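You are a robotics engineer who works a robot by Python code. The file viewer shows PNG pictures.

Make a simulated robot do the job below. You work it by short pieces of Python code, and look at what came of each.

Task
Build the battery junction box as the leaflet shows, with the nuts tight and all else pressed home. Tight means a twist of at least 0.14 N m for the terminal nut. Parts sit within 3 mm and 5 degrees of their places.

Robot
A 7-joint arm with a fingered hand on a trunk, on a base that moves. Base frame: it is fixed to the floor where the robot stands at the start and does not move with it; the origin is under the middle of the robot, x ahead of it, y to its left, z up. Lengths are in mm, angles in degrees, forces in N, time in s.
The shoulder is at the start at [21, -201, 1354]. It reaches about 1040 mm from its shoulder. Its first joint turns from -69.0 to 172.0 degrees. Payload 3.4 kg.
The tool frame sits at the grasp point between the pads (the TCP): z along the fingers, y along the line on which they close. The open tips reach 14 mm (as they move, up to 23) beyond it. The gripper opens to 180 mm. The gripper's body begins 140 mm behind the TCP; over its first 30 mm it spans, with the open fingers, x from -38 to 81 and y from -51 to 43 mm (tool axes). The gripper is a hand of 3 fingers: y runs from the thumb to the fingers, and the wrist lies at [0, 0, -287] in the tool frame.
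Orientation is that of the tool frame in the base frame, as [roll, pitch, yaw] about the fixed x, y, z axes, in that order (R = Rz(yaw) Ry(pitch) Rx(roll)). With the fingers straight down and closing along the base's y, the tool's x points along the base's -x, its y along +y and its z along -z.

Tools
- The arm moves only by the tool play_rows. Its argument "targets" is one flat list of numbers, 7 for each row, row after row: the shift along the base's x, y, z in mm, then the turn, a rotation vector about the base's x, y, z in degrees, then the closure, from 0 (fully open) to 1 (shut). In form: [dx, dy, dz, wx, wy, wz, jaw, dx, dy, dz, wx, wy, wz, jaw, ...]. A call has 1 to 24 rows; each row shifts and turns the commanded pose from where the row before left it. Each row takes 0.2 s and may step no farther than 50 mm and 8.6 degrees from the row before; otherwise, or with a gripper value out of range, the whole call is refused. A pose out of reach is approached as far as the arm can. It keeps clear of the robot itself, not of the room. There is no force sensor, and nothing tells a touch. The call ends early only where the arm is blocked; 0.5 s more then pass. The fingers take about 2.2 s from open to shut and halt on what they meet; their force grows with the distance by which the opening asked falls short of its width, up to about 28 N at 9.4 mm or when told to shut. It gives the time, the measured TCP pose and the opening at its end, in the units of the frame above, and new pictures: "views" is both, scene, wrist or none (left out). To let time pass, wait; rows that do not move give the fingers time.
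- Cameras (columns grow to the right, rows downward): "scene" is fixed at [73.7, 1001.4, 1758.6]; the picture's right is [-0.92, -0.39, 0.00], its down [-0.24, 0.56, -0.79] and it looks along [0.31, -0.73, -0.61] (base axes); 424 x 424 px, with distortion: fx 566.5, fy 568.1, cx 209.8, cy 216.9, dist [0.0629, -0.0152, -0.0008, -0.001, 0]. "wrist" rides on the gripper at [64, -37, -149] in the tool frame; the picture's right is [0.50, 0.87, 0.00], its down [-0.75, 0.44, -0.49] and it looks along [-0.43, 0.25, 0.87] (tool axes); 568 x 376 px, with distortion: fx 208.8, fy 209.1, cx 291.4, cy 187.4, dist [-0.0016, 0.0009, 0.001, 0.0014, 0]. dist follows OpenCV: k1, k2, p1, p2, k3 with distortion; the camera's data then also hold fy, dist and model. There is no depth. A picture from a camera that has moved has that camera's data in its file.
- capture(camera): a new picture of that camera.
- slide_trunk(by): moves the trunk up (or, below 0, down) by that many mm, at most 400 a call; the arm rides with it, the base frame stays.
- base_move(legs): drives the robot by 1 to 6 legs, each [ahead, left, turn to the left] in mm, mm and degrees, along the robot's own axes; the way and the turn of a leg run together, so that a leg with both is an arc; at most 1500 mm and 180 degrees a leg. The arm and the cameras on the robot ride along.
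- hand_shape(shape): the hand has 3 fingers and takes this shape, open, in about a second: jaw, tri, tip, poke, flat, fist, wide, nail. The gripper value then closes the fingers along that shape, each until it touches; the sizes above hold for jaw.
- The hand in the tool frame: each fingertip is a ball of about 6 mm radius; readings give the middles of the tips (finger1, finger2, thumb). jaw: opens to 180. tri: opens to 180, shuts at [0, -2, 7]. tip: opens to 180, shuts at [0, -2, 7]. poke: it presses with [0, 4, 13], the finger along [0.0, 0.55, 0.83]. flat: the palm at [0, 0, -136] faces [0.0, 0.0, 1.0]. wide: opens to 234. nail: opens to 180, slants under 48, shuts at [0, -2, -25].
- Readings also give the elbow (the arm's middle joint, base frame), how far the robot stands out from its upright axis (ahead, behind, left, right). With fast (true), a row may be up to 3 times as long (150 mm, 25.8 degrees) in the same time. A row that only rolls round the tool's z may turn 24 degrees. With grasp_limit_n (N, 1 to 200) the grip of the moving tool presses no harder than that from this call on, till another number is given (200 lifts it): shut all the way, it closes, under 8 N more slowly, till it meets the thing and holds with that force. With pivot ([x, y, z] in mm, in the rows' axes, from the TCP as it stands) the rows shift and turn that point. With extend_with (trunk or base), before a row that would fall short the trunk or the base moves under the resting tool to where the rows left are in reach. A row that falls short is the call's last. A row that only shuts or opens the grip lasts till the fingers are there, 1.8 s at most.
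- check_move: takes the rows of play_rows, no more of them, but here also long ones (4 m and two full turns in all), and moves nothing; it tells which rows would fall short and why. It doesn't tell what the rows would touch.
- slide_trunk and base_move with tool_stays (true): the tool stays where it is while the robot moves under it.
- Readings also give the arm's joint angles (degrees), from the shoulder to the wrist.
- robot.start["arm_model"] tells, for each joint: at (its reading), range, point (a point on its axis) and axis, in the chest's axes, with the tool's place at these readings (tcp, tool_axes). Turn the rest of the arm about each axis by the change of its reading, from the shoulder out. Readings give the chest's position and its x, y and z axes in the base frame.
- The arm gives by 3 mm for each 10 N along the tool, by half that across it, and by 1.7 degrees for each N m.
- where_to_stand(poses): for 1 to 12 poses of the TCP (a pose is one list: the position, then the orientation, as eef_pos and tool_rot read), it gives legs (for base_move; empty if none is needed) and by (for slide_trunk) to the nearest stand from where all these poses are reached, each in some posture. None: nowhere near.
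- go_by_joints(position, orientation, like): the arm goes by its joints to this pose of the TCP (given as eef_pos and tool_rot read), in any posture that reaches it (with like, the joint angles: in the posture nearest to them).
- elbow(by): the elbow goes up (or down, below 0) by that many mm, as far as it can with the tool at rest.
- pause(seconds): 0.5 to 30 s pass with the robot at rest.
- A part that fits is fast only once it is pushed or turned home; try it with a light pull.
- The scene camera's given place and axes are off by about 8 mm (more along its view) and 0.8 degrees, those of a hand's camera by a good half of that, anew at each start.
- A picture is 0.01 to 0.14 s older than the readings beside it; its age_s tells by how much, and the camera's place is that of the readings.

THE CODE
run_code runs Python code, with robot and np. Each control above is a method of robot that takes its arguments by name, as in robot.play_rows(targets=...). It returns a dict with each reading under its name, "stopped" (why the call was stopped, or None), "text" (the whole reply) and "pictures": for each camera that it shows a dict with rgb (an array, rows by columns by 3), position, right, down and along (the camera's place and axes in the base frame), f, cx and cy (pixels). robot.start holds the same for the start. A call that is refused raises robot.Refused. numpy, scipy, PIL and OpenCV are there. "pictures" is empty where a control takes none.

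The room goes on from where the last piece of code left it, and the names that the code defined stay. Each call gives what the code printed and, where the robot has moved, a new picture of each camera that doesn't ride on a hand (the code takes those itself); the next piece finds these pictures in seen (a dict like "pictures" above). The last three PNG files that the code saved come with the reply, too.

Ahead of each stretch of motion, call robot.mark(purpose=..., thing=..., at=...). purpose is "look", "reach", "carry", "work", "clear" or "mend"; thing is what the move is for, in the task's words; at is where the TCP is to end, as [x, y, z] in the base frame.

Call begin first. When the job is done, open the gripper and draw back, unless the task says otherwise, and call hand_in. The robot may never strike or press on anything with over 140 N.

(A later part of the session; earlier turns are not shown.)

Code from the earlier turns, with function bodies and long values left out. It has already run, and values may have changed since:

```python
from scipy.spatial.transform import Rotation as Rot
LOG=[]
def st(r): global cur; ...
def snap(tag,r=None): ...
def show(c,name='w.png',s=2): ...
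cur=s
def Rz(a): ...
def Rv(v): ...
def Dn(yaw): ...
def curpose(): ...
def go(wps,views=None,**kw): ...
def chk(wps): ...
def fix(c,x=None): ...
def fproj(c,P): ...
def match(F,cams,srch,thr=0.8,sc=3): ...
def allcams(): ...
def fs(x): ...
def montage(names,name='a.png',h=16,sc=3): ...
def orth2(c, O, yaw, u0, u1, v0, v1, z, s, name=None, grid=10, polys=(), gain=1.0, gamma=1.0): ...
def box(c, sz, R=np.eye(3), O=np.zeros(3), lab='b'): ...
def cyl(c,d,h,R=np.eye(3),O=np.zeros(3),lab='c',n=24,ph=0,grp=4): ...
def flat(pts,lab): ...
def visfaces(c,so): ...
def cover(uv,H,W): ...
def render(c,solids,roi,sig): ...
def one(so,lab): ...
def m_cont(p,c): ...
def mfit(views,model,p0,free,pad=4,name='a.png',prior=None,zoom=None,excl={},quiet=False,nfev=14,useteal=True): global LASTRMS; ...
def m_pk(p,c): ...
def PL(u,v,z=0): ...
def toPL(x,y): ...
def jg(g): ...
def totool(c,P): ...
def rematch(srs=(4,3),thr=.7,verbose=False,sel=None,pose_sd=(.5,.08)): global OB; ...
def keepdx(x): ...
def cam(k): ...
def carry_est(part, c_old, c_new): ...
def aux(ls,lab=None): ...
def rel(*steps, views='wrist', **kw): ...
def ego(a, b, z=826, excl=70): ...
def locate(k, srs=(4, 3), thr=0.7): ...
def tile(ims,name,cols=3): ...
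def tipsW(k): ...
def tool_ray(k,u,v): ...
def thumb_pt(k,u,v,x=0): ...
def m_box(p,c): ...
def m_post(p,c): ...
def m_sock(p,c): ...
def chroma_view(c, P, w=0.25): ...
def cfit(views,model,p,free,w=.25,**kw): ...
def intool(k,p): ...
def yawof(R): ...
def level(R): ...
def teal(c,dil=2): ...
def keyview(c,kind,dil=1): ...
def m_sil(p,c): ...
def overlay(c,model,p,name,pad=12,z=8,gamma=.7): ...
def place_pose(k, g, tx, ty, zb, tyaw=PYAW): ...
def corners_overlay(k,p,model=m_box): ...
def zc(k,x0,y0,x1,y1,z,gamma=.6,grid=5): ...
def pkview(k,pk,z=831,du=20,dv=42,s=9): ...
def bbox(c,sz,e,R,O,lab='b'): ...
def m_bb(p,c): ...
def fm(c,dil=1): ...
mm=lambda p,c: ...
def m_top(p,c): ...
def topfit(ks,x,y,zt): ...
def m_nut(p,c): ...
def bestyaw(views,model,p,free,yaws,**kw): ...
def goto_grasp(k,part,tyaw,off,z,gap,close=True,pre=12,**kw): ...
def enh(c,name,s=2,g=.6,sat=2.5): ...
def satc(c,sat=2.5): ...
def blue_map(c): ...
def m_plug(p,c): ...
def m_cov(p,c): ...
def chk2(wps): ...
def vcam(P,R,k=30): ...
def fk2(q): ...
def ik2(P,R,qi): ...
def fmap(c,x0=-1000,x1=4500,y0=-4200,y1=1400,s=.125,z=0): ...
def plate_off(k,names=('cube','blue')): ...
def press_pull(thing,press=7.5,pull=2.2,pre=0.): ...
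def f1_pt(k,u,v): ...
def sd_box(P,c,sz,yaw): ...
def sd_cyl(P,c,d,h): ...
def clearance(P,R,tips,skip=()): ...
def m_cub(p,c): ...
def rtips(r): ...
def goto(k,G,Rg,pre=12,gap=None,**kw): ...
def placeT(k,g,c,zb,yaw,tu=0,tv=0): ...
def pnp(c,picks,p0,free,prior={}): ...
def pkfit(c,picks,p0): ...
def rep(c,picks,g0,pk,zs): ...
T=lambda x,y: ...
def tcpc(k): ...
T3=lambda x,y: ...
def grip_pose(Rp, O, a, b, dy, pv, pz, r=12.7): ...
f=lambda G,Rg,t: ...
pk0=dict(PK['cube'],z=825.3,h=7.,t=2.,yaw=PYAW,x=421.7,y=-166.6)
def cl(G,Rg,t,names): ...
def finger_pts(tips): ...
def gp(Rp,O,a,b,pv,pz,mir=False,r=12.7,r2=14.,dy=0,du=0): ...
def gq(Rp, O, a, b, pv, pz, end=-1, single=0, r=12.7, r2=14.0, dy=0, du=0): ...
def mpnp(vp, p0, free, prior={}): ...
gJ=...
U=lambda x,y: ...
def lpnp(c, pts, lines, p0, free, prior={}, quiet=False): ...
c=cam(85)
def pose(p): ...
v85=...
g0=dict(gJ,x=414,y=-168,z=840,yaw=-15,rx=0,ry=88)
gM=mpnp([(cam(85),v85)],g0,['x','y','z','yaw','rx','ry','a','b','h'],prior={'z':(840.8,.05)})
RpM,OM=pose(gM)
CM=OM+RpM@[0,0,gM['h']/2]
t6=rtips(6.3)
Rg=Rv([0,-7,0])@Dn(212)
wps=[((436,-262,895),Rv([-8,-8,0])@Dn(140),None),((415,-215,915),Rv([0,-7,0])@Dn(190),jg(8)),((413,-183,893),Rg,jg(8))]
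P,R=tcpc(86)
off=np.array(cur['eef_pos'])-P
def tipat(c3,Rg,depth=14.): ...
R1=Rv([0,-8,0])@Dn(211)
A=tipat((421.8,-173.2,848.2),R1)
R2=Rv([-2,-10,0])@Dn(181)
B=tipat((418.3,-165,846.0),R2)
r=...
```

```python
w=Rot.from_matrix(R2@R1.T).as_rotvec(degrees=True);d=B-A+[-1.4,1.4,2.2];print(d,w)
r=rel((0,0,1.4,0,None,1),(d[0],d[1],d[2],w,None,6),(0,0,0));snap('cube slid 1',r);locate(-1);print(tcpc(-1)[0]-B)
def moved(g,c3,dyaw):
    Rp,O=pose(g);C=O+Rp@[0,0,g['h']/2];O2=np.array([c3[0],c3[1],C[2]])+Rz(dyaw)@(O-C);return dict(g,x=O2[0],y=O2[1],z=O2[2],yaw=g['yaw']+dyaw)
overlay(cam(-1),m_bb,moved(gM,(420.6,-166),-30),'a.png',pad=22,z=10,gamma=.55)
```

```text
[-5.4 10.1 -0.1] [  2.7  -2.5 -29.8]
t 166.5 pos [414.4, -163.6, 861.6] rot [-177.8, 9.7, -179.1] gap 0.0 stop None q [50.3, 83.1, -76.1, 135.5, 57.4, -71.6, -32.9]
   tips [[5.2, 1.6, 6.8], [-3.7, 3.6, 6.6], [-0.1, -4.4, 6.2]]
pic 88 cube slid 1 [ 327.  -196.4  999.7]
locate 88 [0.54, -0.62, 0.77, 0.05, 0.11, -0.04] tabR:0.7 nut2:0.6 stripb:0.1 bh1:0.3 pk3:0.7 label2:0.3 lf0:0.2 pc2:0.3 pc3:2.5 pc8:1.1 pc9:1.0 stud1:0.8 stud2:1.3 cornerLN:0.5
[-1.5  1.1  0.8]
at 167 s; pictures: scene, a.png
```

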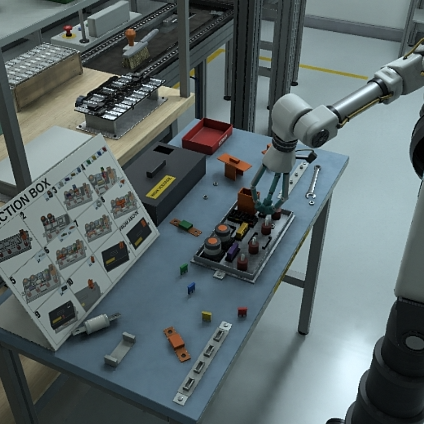

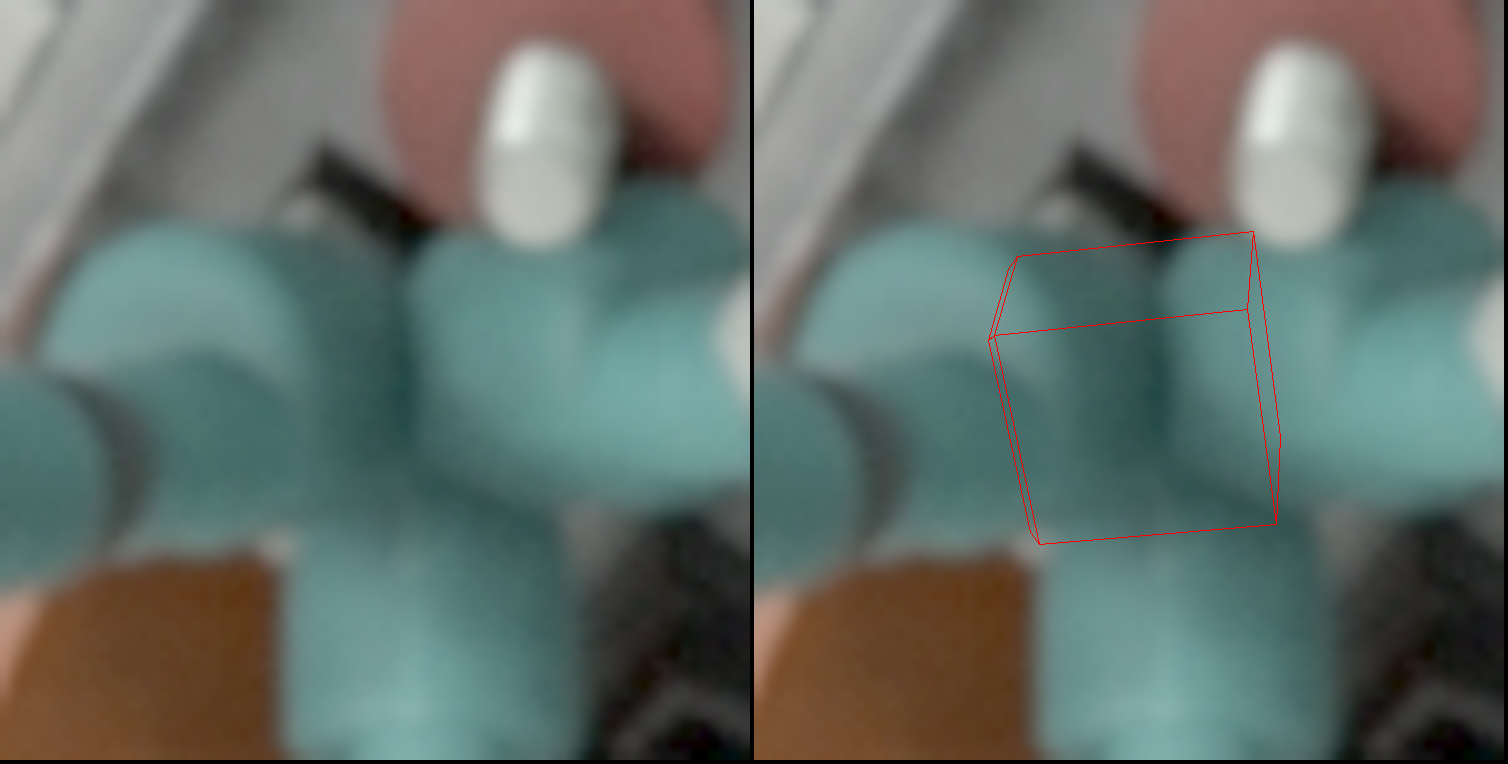

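```python
R3=Rv([-4,-9.5,0])@Dn(140);C3=tipat((416.3,-157.5,846.),R3);P,R=tcpc(-1)
print([cl(P+(C3-B+[1.5,-1.1,0])*s_,Rv(Rot.from_matrix(R3@R2.T).as_rotvec(degrees=True)*s_)@R,rtips(5),['socket','stud4']) for s_ in (0,.33,.66,1)])
w=Rot.from_matrix(R3@R2.T).as_rotvec(degrees=True);d=C3-B+[1.5,-1.1,0];print(d,w)
robot.mark(purpose='mend',thing='white cube',at=[float(v) for v in C3])
r=rel((d[0],d[1],d[2],w,None,7),(0,0,0),(0,0,5,0,None,2),(-5,-2,14,0,jg(14),2),(-3,-2,10,0,jg(34),2),(0,0,0));snap('cube slid 2',r);locate(-1)
show(LOG[-1],'w.png');overlay(cam(-1),m_bb,moved(gM,(417.2,-160.5),-71),'a.png',pad=22,z=10,gamma=.55)
```

```text
[[6.4, 4.3], [4.2, 8.1], [3.3, 3.8], [3.6, 1.8]]
[-0.4  6.9 -0. ] [  5.   -1.7 -40.5]
t 169.8 pos [407.3, -160.4, 889.1] rot [176.8, 9.7, 139.6] gap 34.6 stop None q [49.6, 83.7, -71.5, 139.1, 59.3, -77.2, 9.3]
   tips [[20.0, 11.6, 6.9], [-19.9, 12.0, 7.3], [-0.8, -24.1, 6.2]]
pic 89 cube slid 2 [ 310.7 -137.8 1022.9]
locate 89 [0.52, -0.79, -0.3, -0.03, -0.06, 0.13] hole2:0.4 nut3:0.6 nut1:0.3 label2:0.2 pc0:0.3 pc1:0.3 pc2:0.1 pc3:0.3 pc5:0.9 stud2:2.5 orB2:0.3
at 170 s; pictures: scene, w.png, a.png
```

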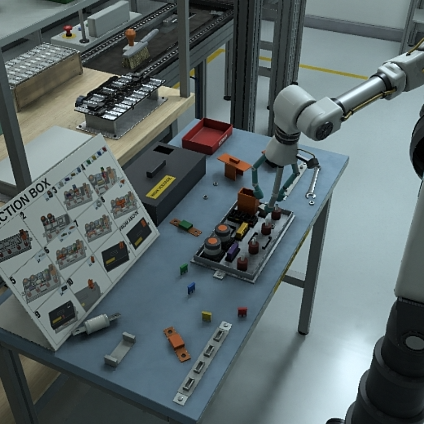

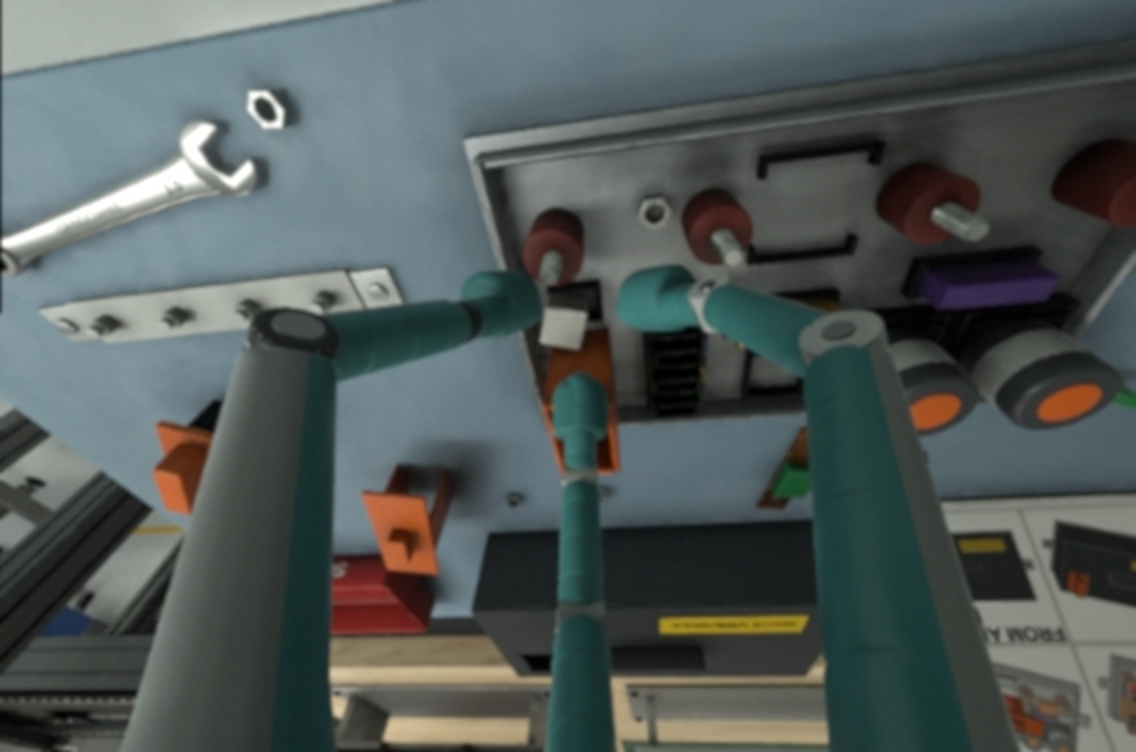

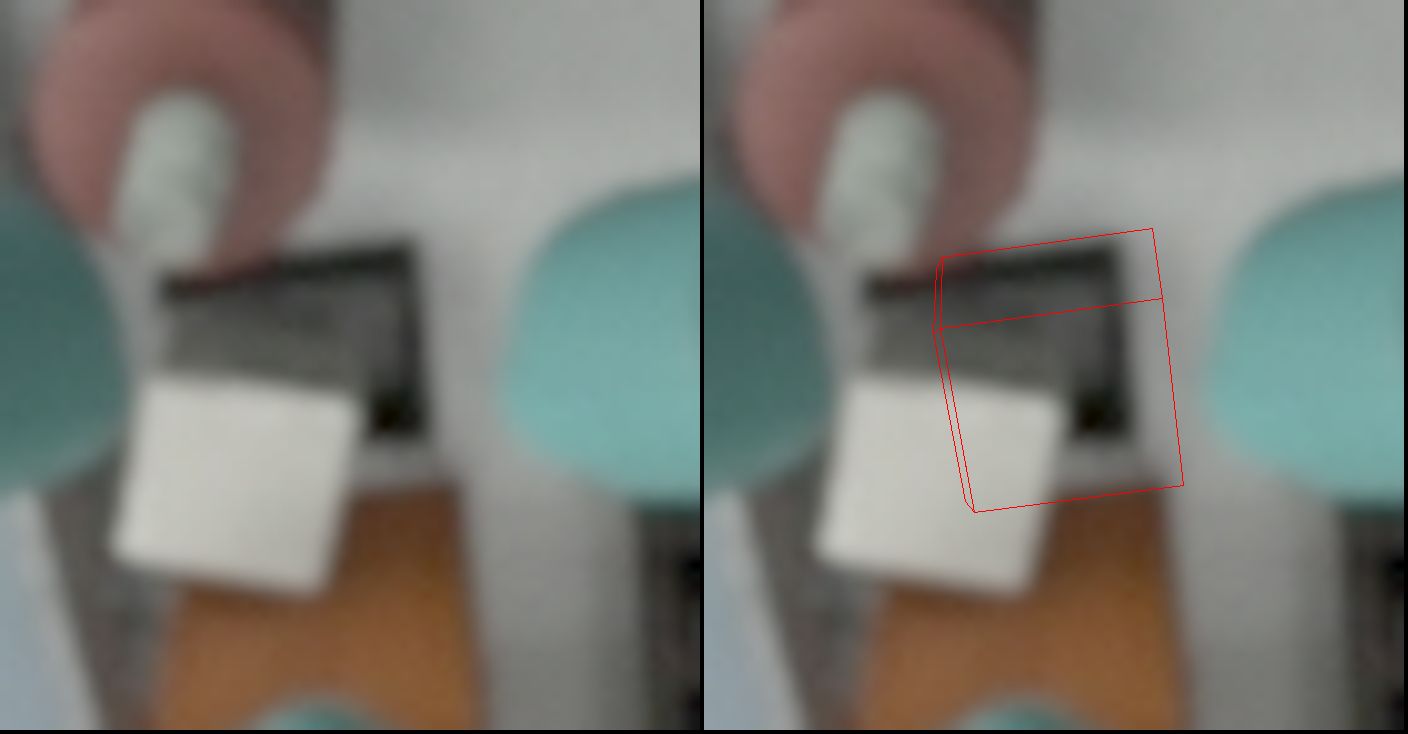

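```python
c=cam(89);zc(89,262,132,308,182,17,.55,2).save('a.png')
for nm,g in (('old',gM),): overlay(c,m_bb,g,'b.png',pad=14,z=12,gamma=.55)
```

```text
at 170 s; pictures: a.png, b.png
```

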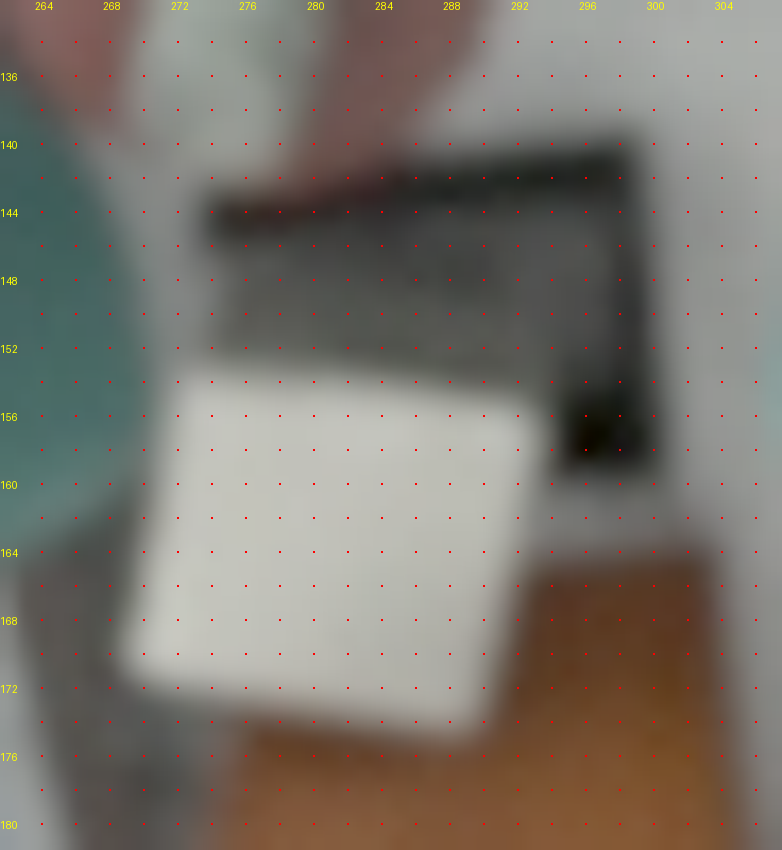

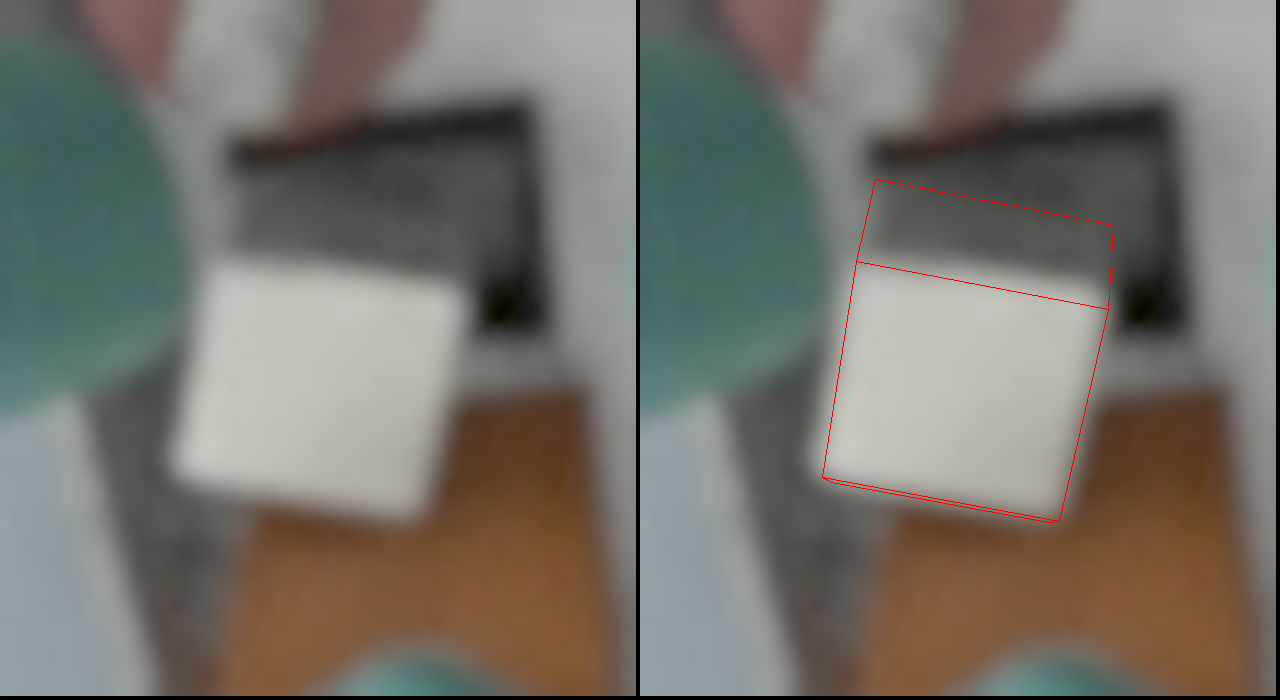

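```python
v89=[((-1,-1,0),(272.3,153.0)),((-1,1,0),(293.7,155.3)),((-1,1,1),(289.7,175.3)),((-1,-1,1),(268.3,171.7))]
gN=mpnp([(cam(89),v89)],dict(gM,a=14.4),['x','y','yaw','b','h'],prior={});RpN,ON=pose(gN);CN=ON+RpN@[0,0,gN['h']/2];print(CN)
robot.mark(purpose='mend',thing='white cube',at=[415.,-172.,925.])
r=go([((408,-168,925),Rv([0,-4,0])@Dn(140),None)])
r=robot.hand_shape(shape='poke');st(r);print(r['text'])
snap('poke shape');show(LOG[-1],'w.png')
```

```text
{'x': 413.74, 'y': -169.5, 'yaw': -19.33, 'b': 20.95, 'h': 22.2} res [-0.6 -0.8 -0.1  0.8 -0.1 -0.   0.7  0.1]
[ 424.1 -173.4  841.4]
t 170.5 pos [406.7, -167.5, 925.4] rot [177.6, 2.9, 139.7] gap 34.5 stop None q [54.9, 84.5, -66.1, 135.7, 75.7, -81.8, 1.9]
   tips [[20.0, 11.6, 6.9], [-19.9, 12.0, 7.3], [-0.8, -24.1, 6.2]]
t 172.1 pos [405.8, -168.1, 925.4] rot [177.6, 2.9, 139.7] gap 0.0 stop None q [54.8, 84.5, -66.1, 135.6, 75.7, -81.8, 1.9]
   tips [[12.1, 7.3, -40.3], [-11.9, 7.2, -39.7], [-0.5, 5.8, 7.2]]
time: 172.1
eef_pos: [405.8, -168.1, 925.4]
tool_rot: [177.6, 2.9, 139.7]
finger_gap: 0.0
shape: poke
fingertips: [[12.1, 7.3, -40.3], [-11.9, 7.2, -39.7], [-0.5, 5.8, 7.2]]
joint angles: [54.8, 84.5, -66.1, 135.6, 75.7, -81.8, 1.9]
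elbow: [86.5, -374.5, 1255.5]
trunk travel left (down, up): [-391.0, 152.0]
robot x, y, heading: [0.4, 208.4, 0.2]
stands out: [492.0, 264.0, 261.0, 663.0]
chest position: [6.8, 198.2, 1283.7]
chest axes: [[0.9998, 0.0043, -0.0195], [-0.0042, 1.0, 0.0056], [0.0195, -0.0055, 0.9998]]
pic 90 poke shape [ 322.7 -154.5 1070.3]
at 172 s; pictures: scene, w.png
```

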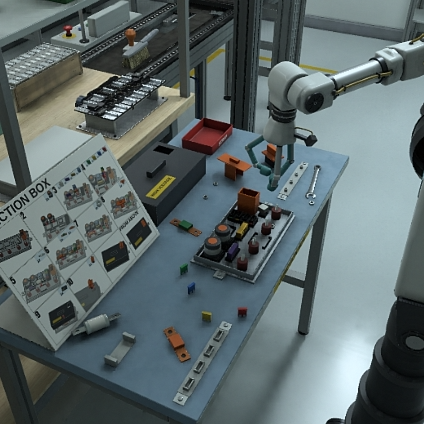

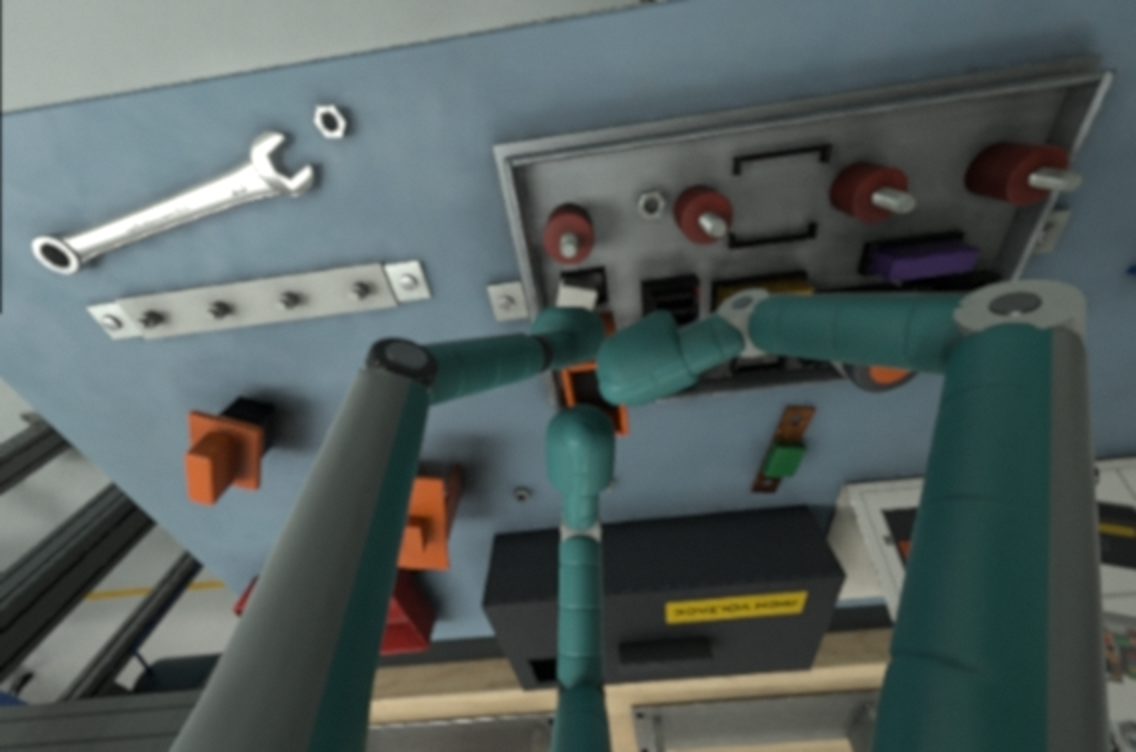

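```python
locate(90);P,R=tcpc(90);off=np.array(cur['eef_pos'])-P;TH=np.array([-.5,5.8,7.2])
Rg=Dn(135);A=np.array([423.5,-173.2,856.0])-Rg@TH
robot.mark(purpose='mend',thing='white cube',at=[float(v) for v in A])
r=go([(A+off+[-3,0,22],Rg,None,30),(A+off,None,None,12),(A+off,None,None)],views='wrist');snap('poke above cube',r);locate(-1);print(tcpc(-1)[0]-A)
r=rel((0,0,-4.5,0,None,2),(0,0,0));snap('poke on cube',r);ego(-2,-1)
overlay(cam(-1),m_bb,gN,'a.png',pad=22,z=10,gamma=.55)
```

```text
locate 90 [0.34, 0.01, 0.87, -0.03, -0.14, -0.03] tabR:0.8 hole1:0.3 hole2:0.3 nut3:0.1 nut1:0.4 stripb:0.4 label2:0.1 pc0:0.3 pc1:0.3 pc2:0.5 pc3:0.3 pc5:0.6 stud1:2.7 stud2:2.0
t 173.6 pos [421.3, -176.9, 862.7] rot [179.9, 0.0, 135.1] gap 0.0 stop None q [56.3, 79.4, -74.4, 127.0, 73.3, -79.0, 3.5]
   tips [[13.4, 8.1, -46.6], [-13.5, 8.3, -46.1], [-0.8, -0.1, 7.0]]
pic 91 poke above cube [ 348.9 -159.7 1012.4]
locate 91 [0.9, -1.02, -0.17, 0.12, 0.07, 0.15] hole1:1.4 hole2:0.3 nut2:0.4 nut1:0.2 label2:0.3 pc0:0.4 pc1:0.4 pc2:0.5 pc3:0.3 pc5:2.2 stud2:0.3
[ 0.3 -0.1 -0.8]
t 174.2 pos [421.0, -176.9, 861.8] rot [179.9, 0.1, 135.1] gap 0.0 stop None q [56.0, 79.3, -74.5, 127.0, 73.0, -78.8, 3.6]
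   tips [[13.4, 8.1, -46.6], [-13.5, 8.3, -46.1], [-0.8, -0.1, 7.0]]
pic 92 poke on cube [ 348.8 -158.7 1011.1]
ego 91->92 TCP shift [-0.32, 0.25, -1.43] turn [-0.07, -0.05, -0.0] n 91 med 0.10
at 174 s; pictures: scene, a.png
```

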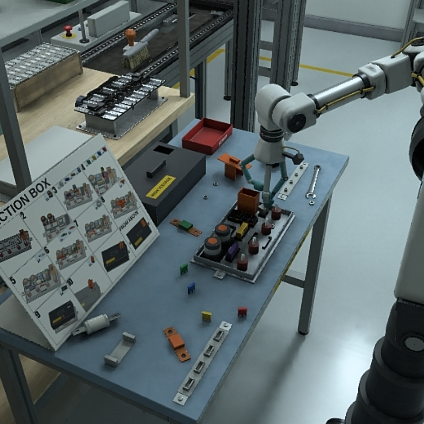

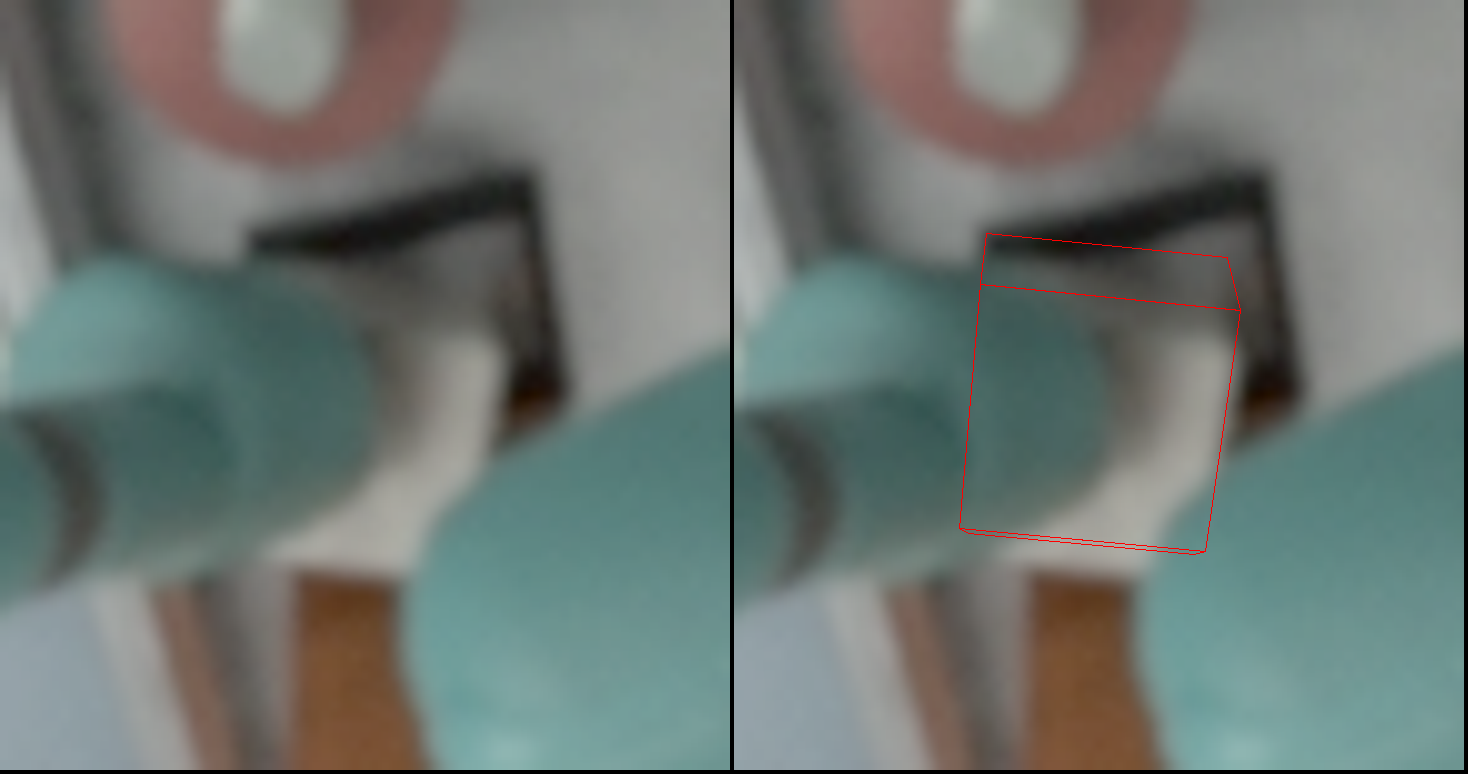

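```python
robot.mark(purpose='mend',thing='white cube',at=[418.,-168.,862.])
r=rel((0,0,1.4,0,None,1),(-3.5,8.5,0,0,None,3),(0,0,0));snap('poke drag 1',r);ego(-2,-1);locate(-1)
tile([zc(k,255,120,325,195,10,.55,0) for k in (92,93)],'a.png')
```

```text
t 175.6 pos [417.6, -170.1, 862.8] rot [179.9, 0.1, 135.1] gap 0.0 stop None q [55.9, 79.0, -74.4, 128.2, 72.5, -79.3, 5.0]
   tips [[13.4, 8.1, -46.6], [-13.5, 8.3, -46.1], [0.2, -0.2, 8.0]]
pic 93 poke drag 1 [ 345.2 -150.4 1012.5]
ego 92->93 TCP shift [-3.07, 8.88, 0.56] turn [-0.1, 0.17, 0.11] n 85 med 0.31
locate 93 [0.74, -1.14, 0.53, 0.13, -0.01, 0.22] hole1:0.5 hole2:0.5 nut3:0.6 nut1:0.5 pc0:0.6 pc1:0.7 pc2:0.4 pc3:0.1 pc5:0.7 stud2:0.1
at 176 s; pictures: scene, a.png
```

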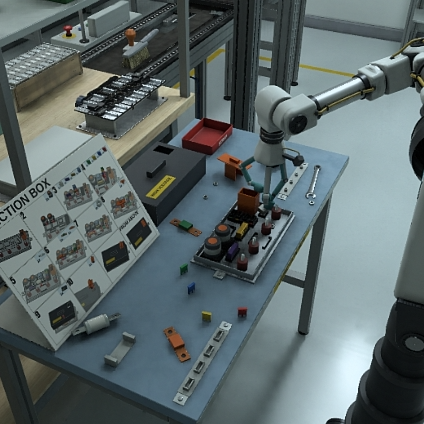

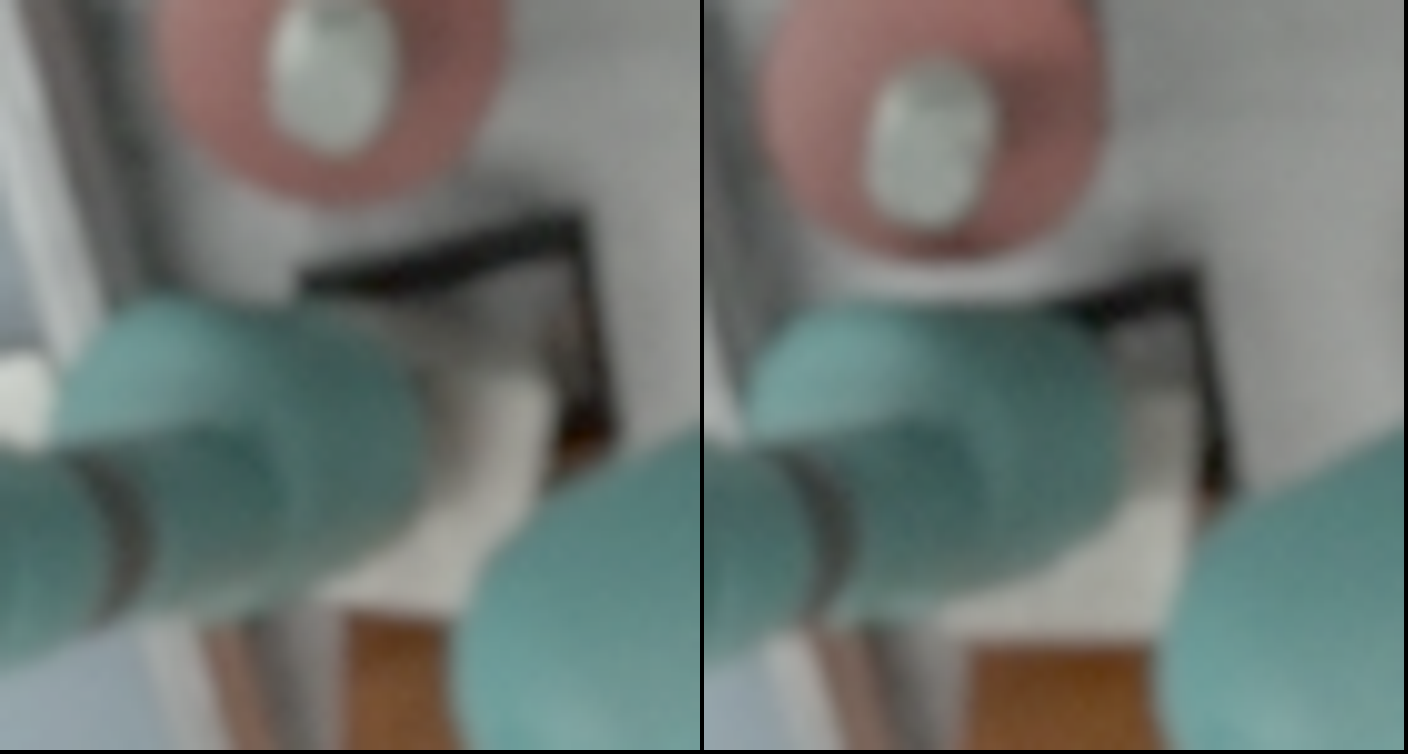

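```python
robot.mark(purpose='mend',thing='white cube',at=[434.,-190.,866.])
r=rel((0,0,5,0,None,1),(14.5,-21,1.5,-25,None,3),(0,0,0));snap('poke at corner',r);locate(-1);print(tcpc(-1)[0])
uv=fproj(cam(-1),np.array([[423,-170,845.]]))[0].round().astype(int);zc(-1,uv[0]-32,uv[1]-30,uv[0]+32,uv[1]+30,15,.55,2).save('a.png');show(LOG[-1])
```

```text
t 176.9 pos [432.1, -189.4, 866.6] rot [-180.0, -0.3, 110.2] gap 0.0 stop None q [55.7, 78.8, -72.1, 124.3, 74.8, -79.9, 25.8]
   tips [[13.4, 8.1, -46.6], [-13.5, 8.3, -46.1], [0.8, 0.1, 7.0]]
pic 94 poke at corner [ 375.7 -141.7 1016.3]
locate 94 [0.16, -0.51, 0.03, 0.03, -0.04, 0.1] nut2:0.2 nut3:0.1 nut1:0.2 pk3:0.2 pc1:0.0 pc8:0.4 pc9:0.6
[ 431.7 -187.8  866.1]
at 177 s; pictures: scene, a.png, w.png
```

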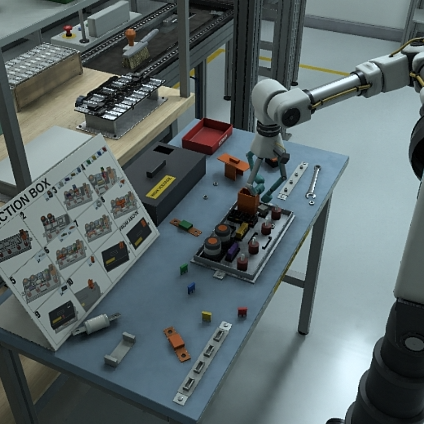

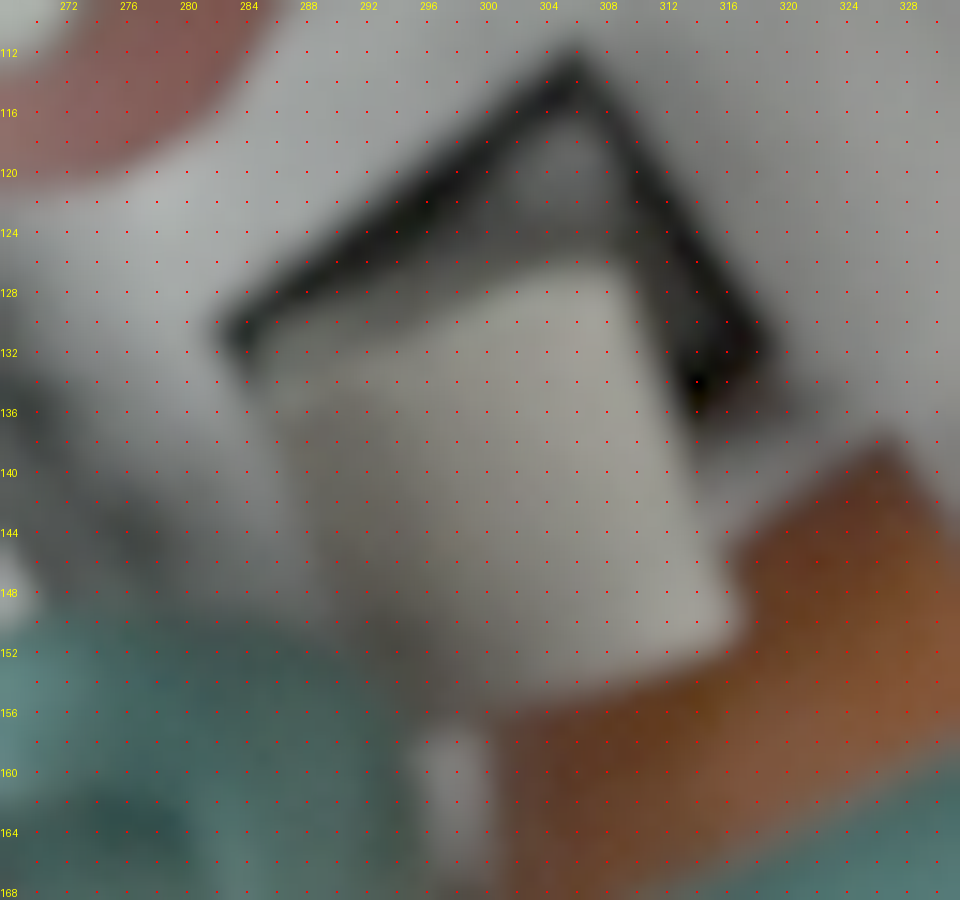

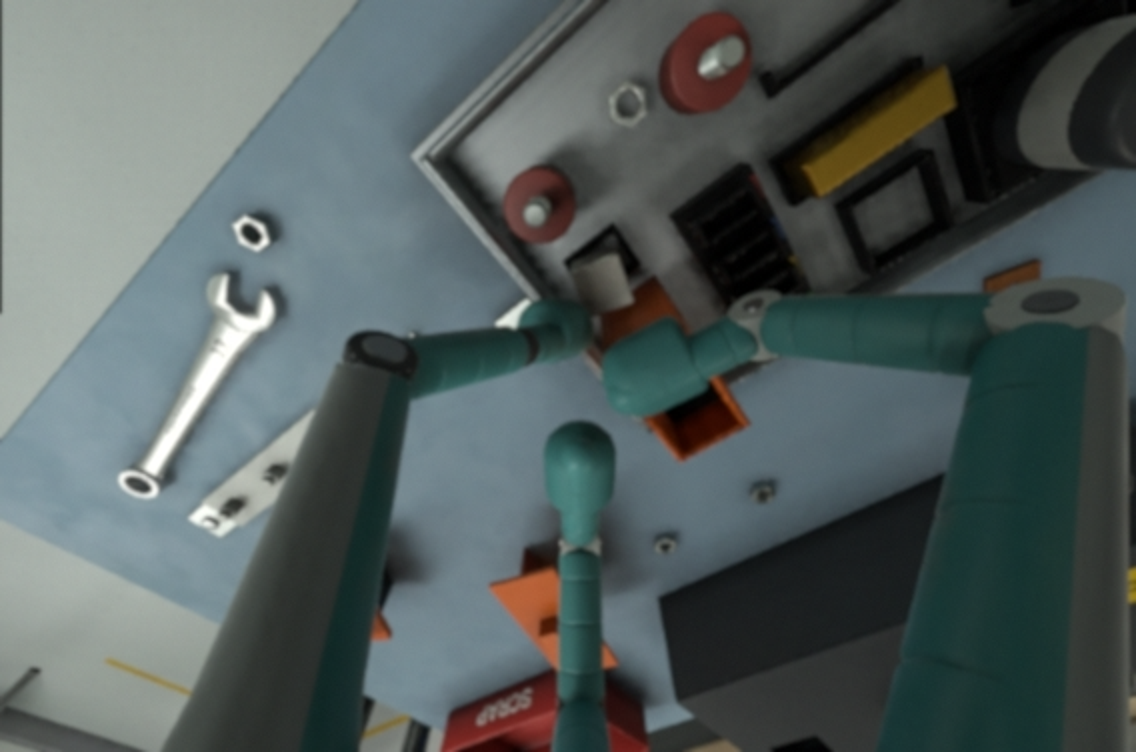

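```python
def lyfit(k,pts,lines,g,free=('x','y','yaw')):
    g=lpnp(cam(k),pts,lines,g,list(free));Rp,O=pose(g)
    print('centre',(O+Rp@[0,0,g['h']/2]).round(1),'A,B,C,D',[(O+Rp@[-g['a']/2,b*g['b']/2,cc*g['h']]).round(1).tolist() for b,cc in ((1,0),(-1,0),(-1,1),(1,1))]);return g
gL0=dict(gN,a=14.2,b=20.2,h=21.6,z=840.5,rx=0,ry=90)
gO=lyfit(94,[((-1,1,0),(309.0,125.5)),((-1,1,1),(317.8,151.3)),((-1,-1,0),(285.3,134.0))],[((-1,1,1),(-1,-1,1),(301,155.8)),((-1,-1,0),(-1,-1,1),(289.3,147))],gL0)
gO2=lyfit(94,[((-1,1,0),(309.0,125.5)),((-1,1,1),(317.8,151.3)),((-1,-1,0),(285.3,134.0))],[((-1,1,1),(-1,-1,1),(301,155.8)),((-1,-1,0),(-1,-1,1),(289.3,147))],gL0,('x','y','yaw','rx','ry','z'))
overlay(cam(94),m_bb,gO,'a.png',pad=14,z=12,gamma=.55)
```

```text
{'x': 415.21, 'y': -166.28, 'yaw': -20.63} res [ 0.5  0.1 -0.7 -0.6 -0.3  0.3  0.3  0.4]
centre [ 425.3 -170.1  840.5] A,B,C,D [[418.8, -156.8, 847.6], [411.6, -175.7, 847.6], [431.9, -183.3, 847.6], [439.0, -164.4, 847.6]]
{'x': 415.3, 'y': -165.5, 'yaw': -11.74, 'rx': 11.82, 'ry': 87.28, 'z': 841.34} res [ 0.2  0.1 -0.3 -0.1 -0.5 -0.1  0.3  0.5]
centre [ 425.5 -169.1  841.7] A,B,C,D [[418.1, -156.9, 849.7], [411.5, -175.8, 847.0], [431.8, -183.0, 847.7], [438.4, -164.1, 850.5]]
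at 177 s; pictures: a.png
```

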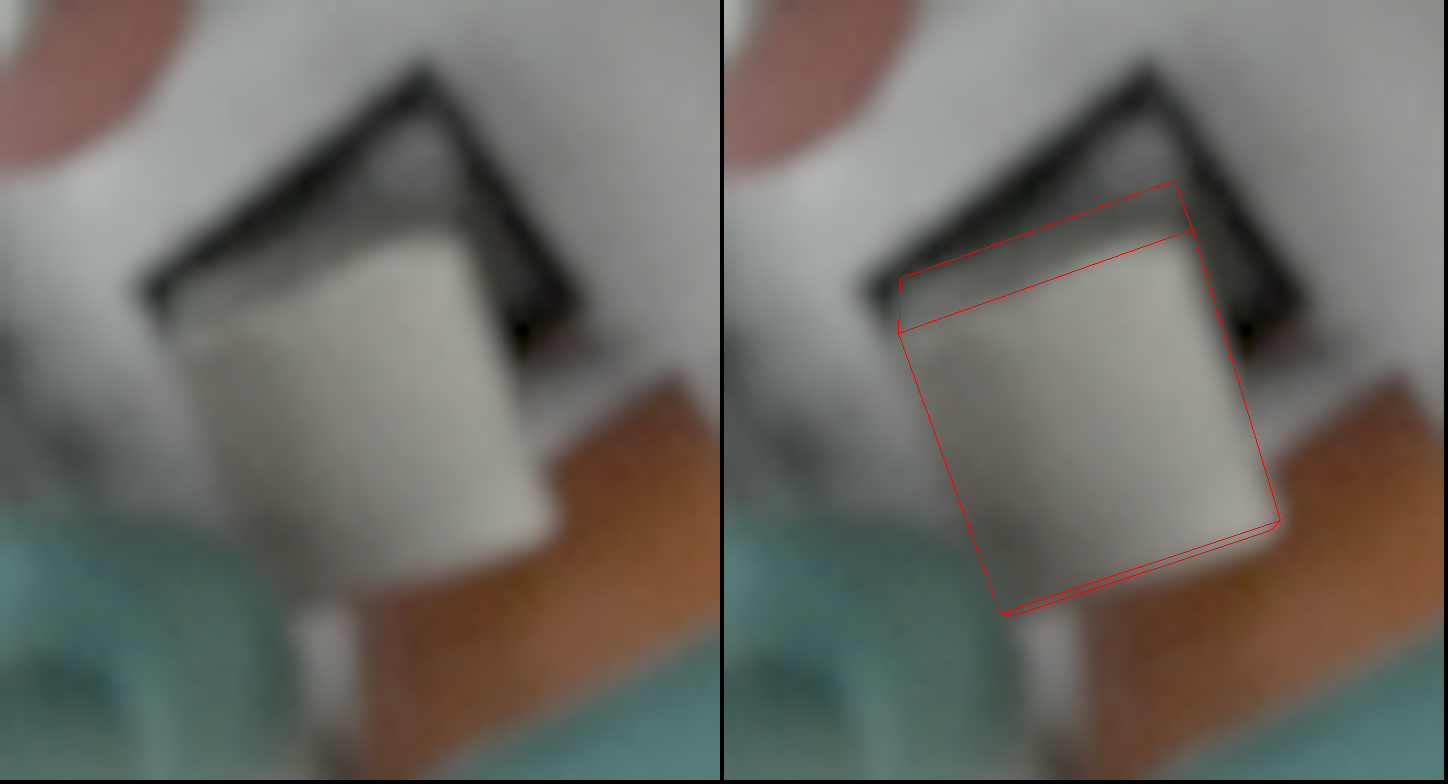

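```python
P,R=tcpc(94);TH=np.array([0,0,7.])
def tipgo(k,pts,views='wrist',extra=(0,0,0)):
    # relative move of the poking tip through (x,y,z,rows[,dyaw]) points, starting from picture k
    P_,R_=tcpc(k);t=P_+R_@TH-np.array(extra);steps=[]
    for q in pts:
        d=np.array(q[:3],float)-t;t=np.array(q[:3],float);steps.append((d[0],d[1],d[2],q[4] if len(q)>4 else 0,None,q[3]))
    return rel(*steps,(0,0,0),views=views)
robot.mark(purpose='mend',thing='white cube',at=[423.,-175.,861.])
r=tipgo(94,[(429.3,-175.8,857.5,2),(429.3,-175.8,852.6,2),(422.3,-175.3,852.6,3,8),(422.5,-175.3,858,1),(424,-190,858,2,25)]);snap('poke drag 2',r);locate(-1);print(tcpc(-1)[0])
uv=fproj(cam(-1),np.array([[420,-170,845.]]))[0].round().astype(int);zc(-1,uv[0]-32,uv[1]-30,uv[0]+32,uv[1]+30,15,.55,2).save('a.png')
```

```text
Traceback (most recent call last):
  File "code169", line 10, in <module>
    r=tipgo(94,[(429.3,-175.8,857.5,2),(429.3,-175.8,852.6,2),(422.3,-175.3,852.6,3,8),(422.5,-175.3,858,1),(424,-190,858,2,25)]);snap('poke drag 2',r);locate(-1);print(tcpc(-1)[0])
  File "code169", line 8, in tipgo
    return rel(*steps,(0,0,0),views=views)
  File "code27", line 9, in rel
    return play(rows,views,**kw)
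  File "code8", line 24, in play
    r=robot.play_rows(**a);JAW=part[-1][6];st(r)
Refused: row 9 steps farther than a row can; nothing moved
at 177 s; pictures: scene
```

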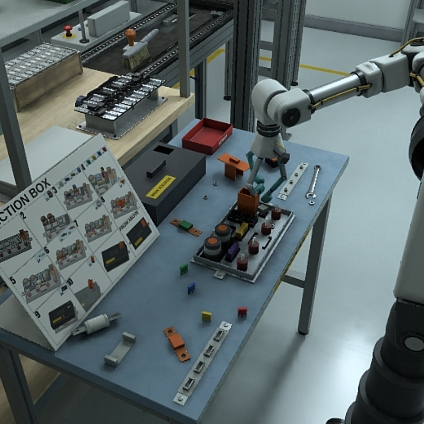

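```python
r=tipgo(94,[(429.3,-175.8,857.5,2),(429.3,-175.8,852.6,2),(422.3,-175.3,852.6,3,8),(422.5,-175.3,858,1),(424,-190,858,3,24)]);snap('poke drag 2',r);locate(-1);print(tcpc(-1)[0])
uv=fproj(cam(-1),np.array([[420,-170,845.]]))[0].round().astype(int);zc(-1,uv[0]-32,uv[1]-30,uv[0]+32,uv[1]+30,15,.55,2).save('a.png')
```

```text
t 179.7 pos [423.1, -192.7, 866.7] rot [179.9, -0.1, 142.2] gap 0.0 stop None q [54.8, 80.1, -71.9, 125.6, 74.5, -79.2, -6.0]
   tips [[13.4, 8.1, -46.6], [-13.5, 8.3, -46.1], [0.2, 0.3, 8.3]]
pic 95 poke drag 2 [ 349.9 -181.9 1015.5]
locate 95 [0.82, 0.32, -0.54, 0.16, 0.01, 0.11] hole2:0.2 nut2:0.4 nut3:0.3 stripb:0.4 label2:0.4 pc0:0.4 pc1:0.1 pc2:0.4 pc3:0.4
[ 422.6 -190.6  866.3]
at 180 s; pictures: scene, a.png
```

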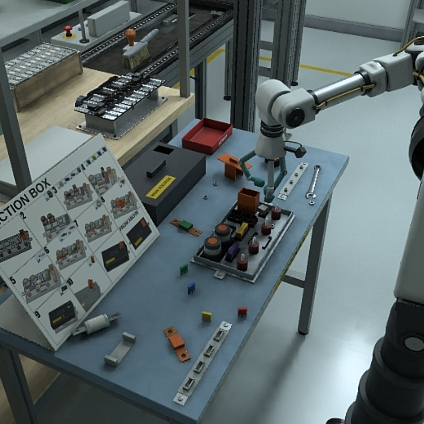

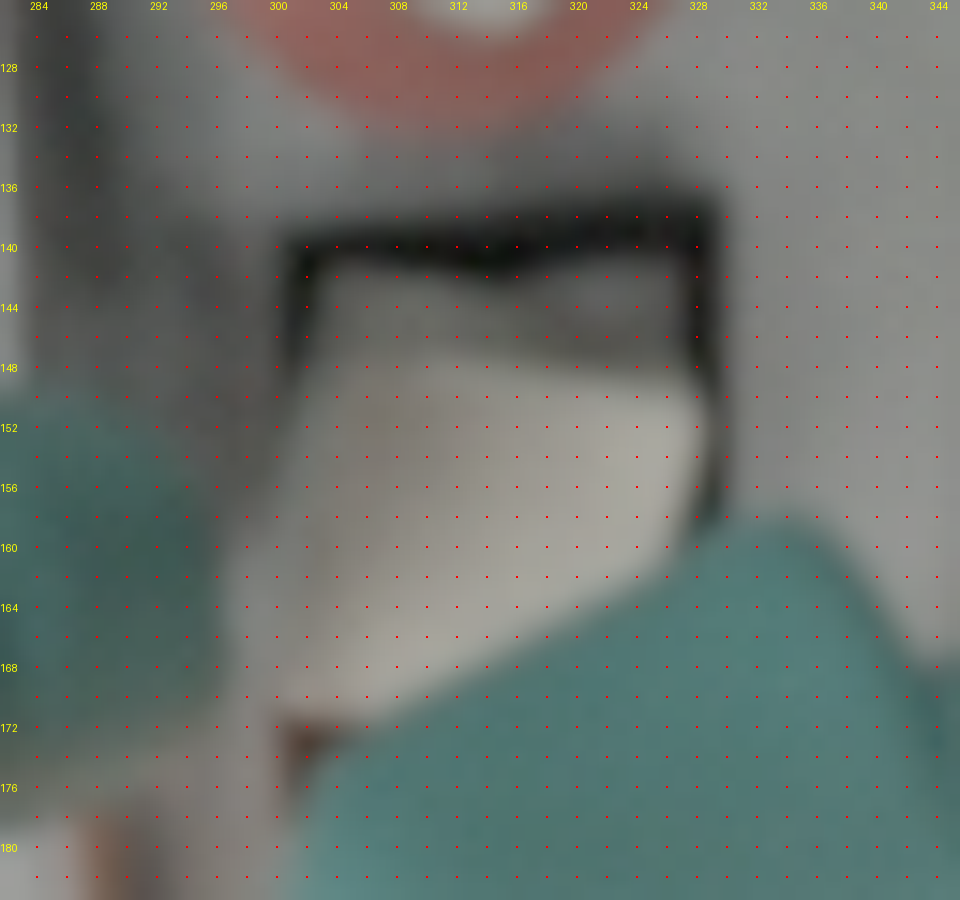

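```python
gP=lyfit(95,[((-1,1,0),(329.2,149.8)),((1,-1,0),(303.0,140.5))],[((-1,1,0),(-1,-1,0),(312,147.0)),((-1,1,1),(-1,-1,1),(303,171.5)),((-1,1,0),(-1,1,1),(327.3,159))],gO)
overlay(cam(95),m_bb,gP,'a.png',pad=14,z=12,gamma=.55)
```

```text
{'x': 413.89, 'y': -167.19, 'yaw': -15.49} res [-0.2 -0.3  0.6  0.7  0.4 -0.8 -0.5]
centre [ 424.3 -170.1  840.5] A,B,C,D [[416.6, -157.5, 847.6], [411.2, -176.9, 847.6], [432.0, -182.7, 847.6], [437.4, -163.2, 847.6]]
at 180 s; pictures: a.png
```

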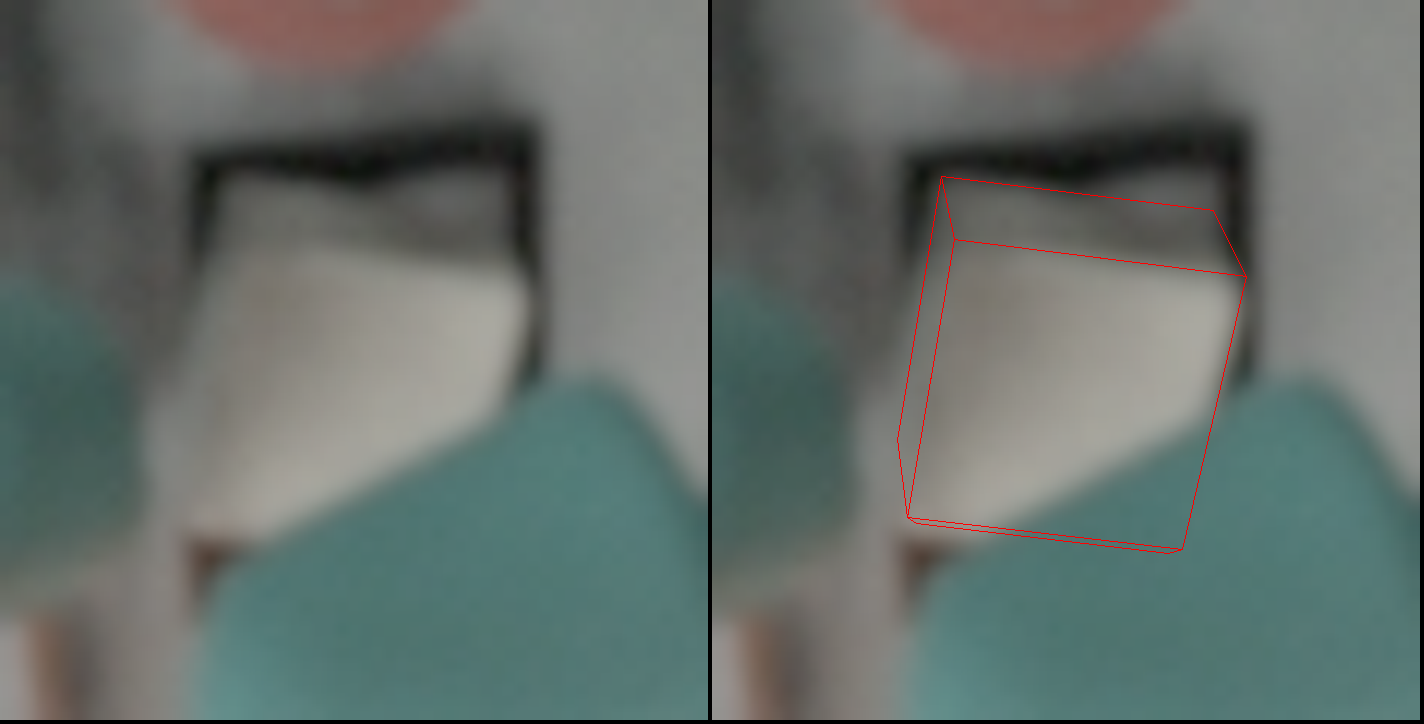

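```python
robot.mark(purpose='mend',thing='white cube',at=[428.,-183.,857.])
r=tipgo(95,[(428.3,-192,850.3,3,20),(428.3,-182.5,850.3,4)]);snap('poke push 1',r);locate(-1);print(tcpc(-1)[0])
uv=fproj(cam(-1),np.array([[422,-168,845.]]))[0].round().astype(int);zc(-1,uv[0]-32,uv[1]-30,uv[0]+32,uv[1]+30,15,.55,2).save('a.png')
```

```text
t 181.5 pos [429.3, -185.2, 858.0] rot [-179.9, 0.1, 162.3] gap 0.0 stop None q [54.2, 78.3, -72.2, 124.7, 73.1, -79.3, -25.1]
   tips [[13.4, 8.1, -46.6], [-13.5, 8.3, -46.1], [0.2, 0.3, 8.3]]
pic 96 poke push 1 [ 358.3 -199.8 1007.1]
locate 96 [0.41, -0.54, -0.89, 0.19, 0.11, 0.04] tabR:0.2 hole2:0.4 nut2:0.5 nut3:0.2 stripb:0.0 pk3:0.3 pc2:0.4 pc3:0.2 pc5:0.8 pc8:0.5 pc9:0.3
[ 429.  -184.   857.9]
at 182 s; pictures: scene, a.png
```

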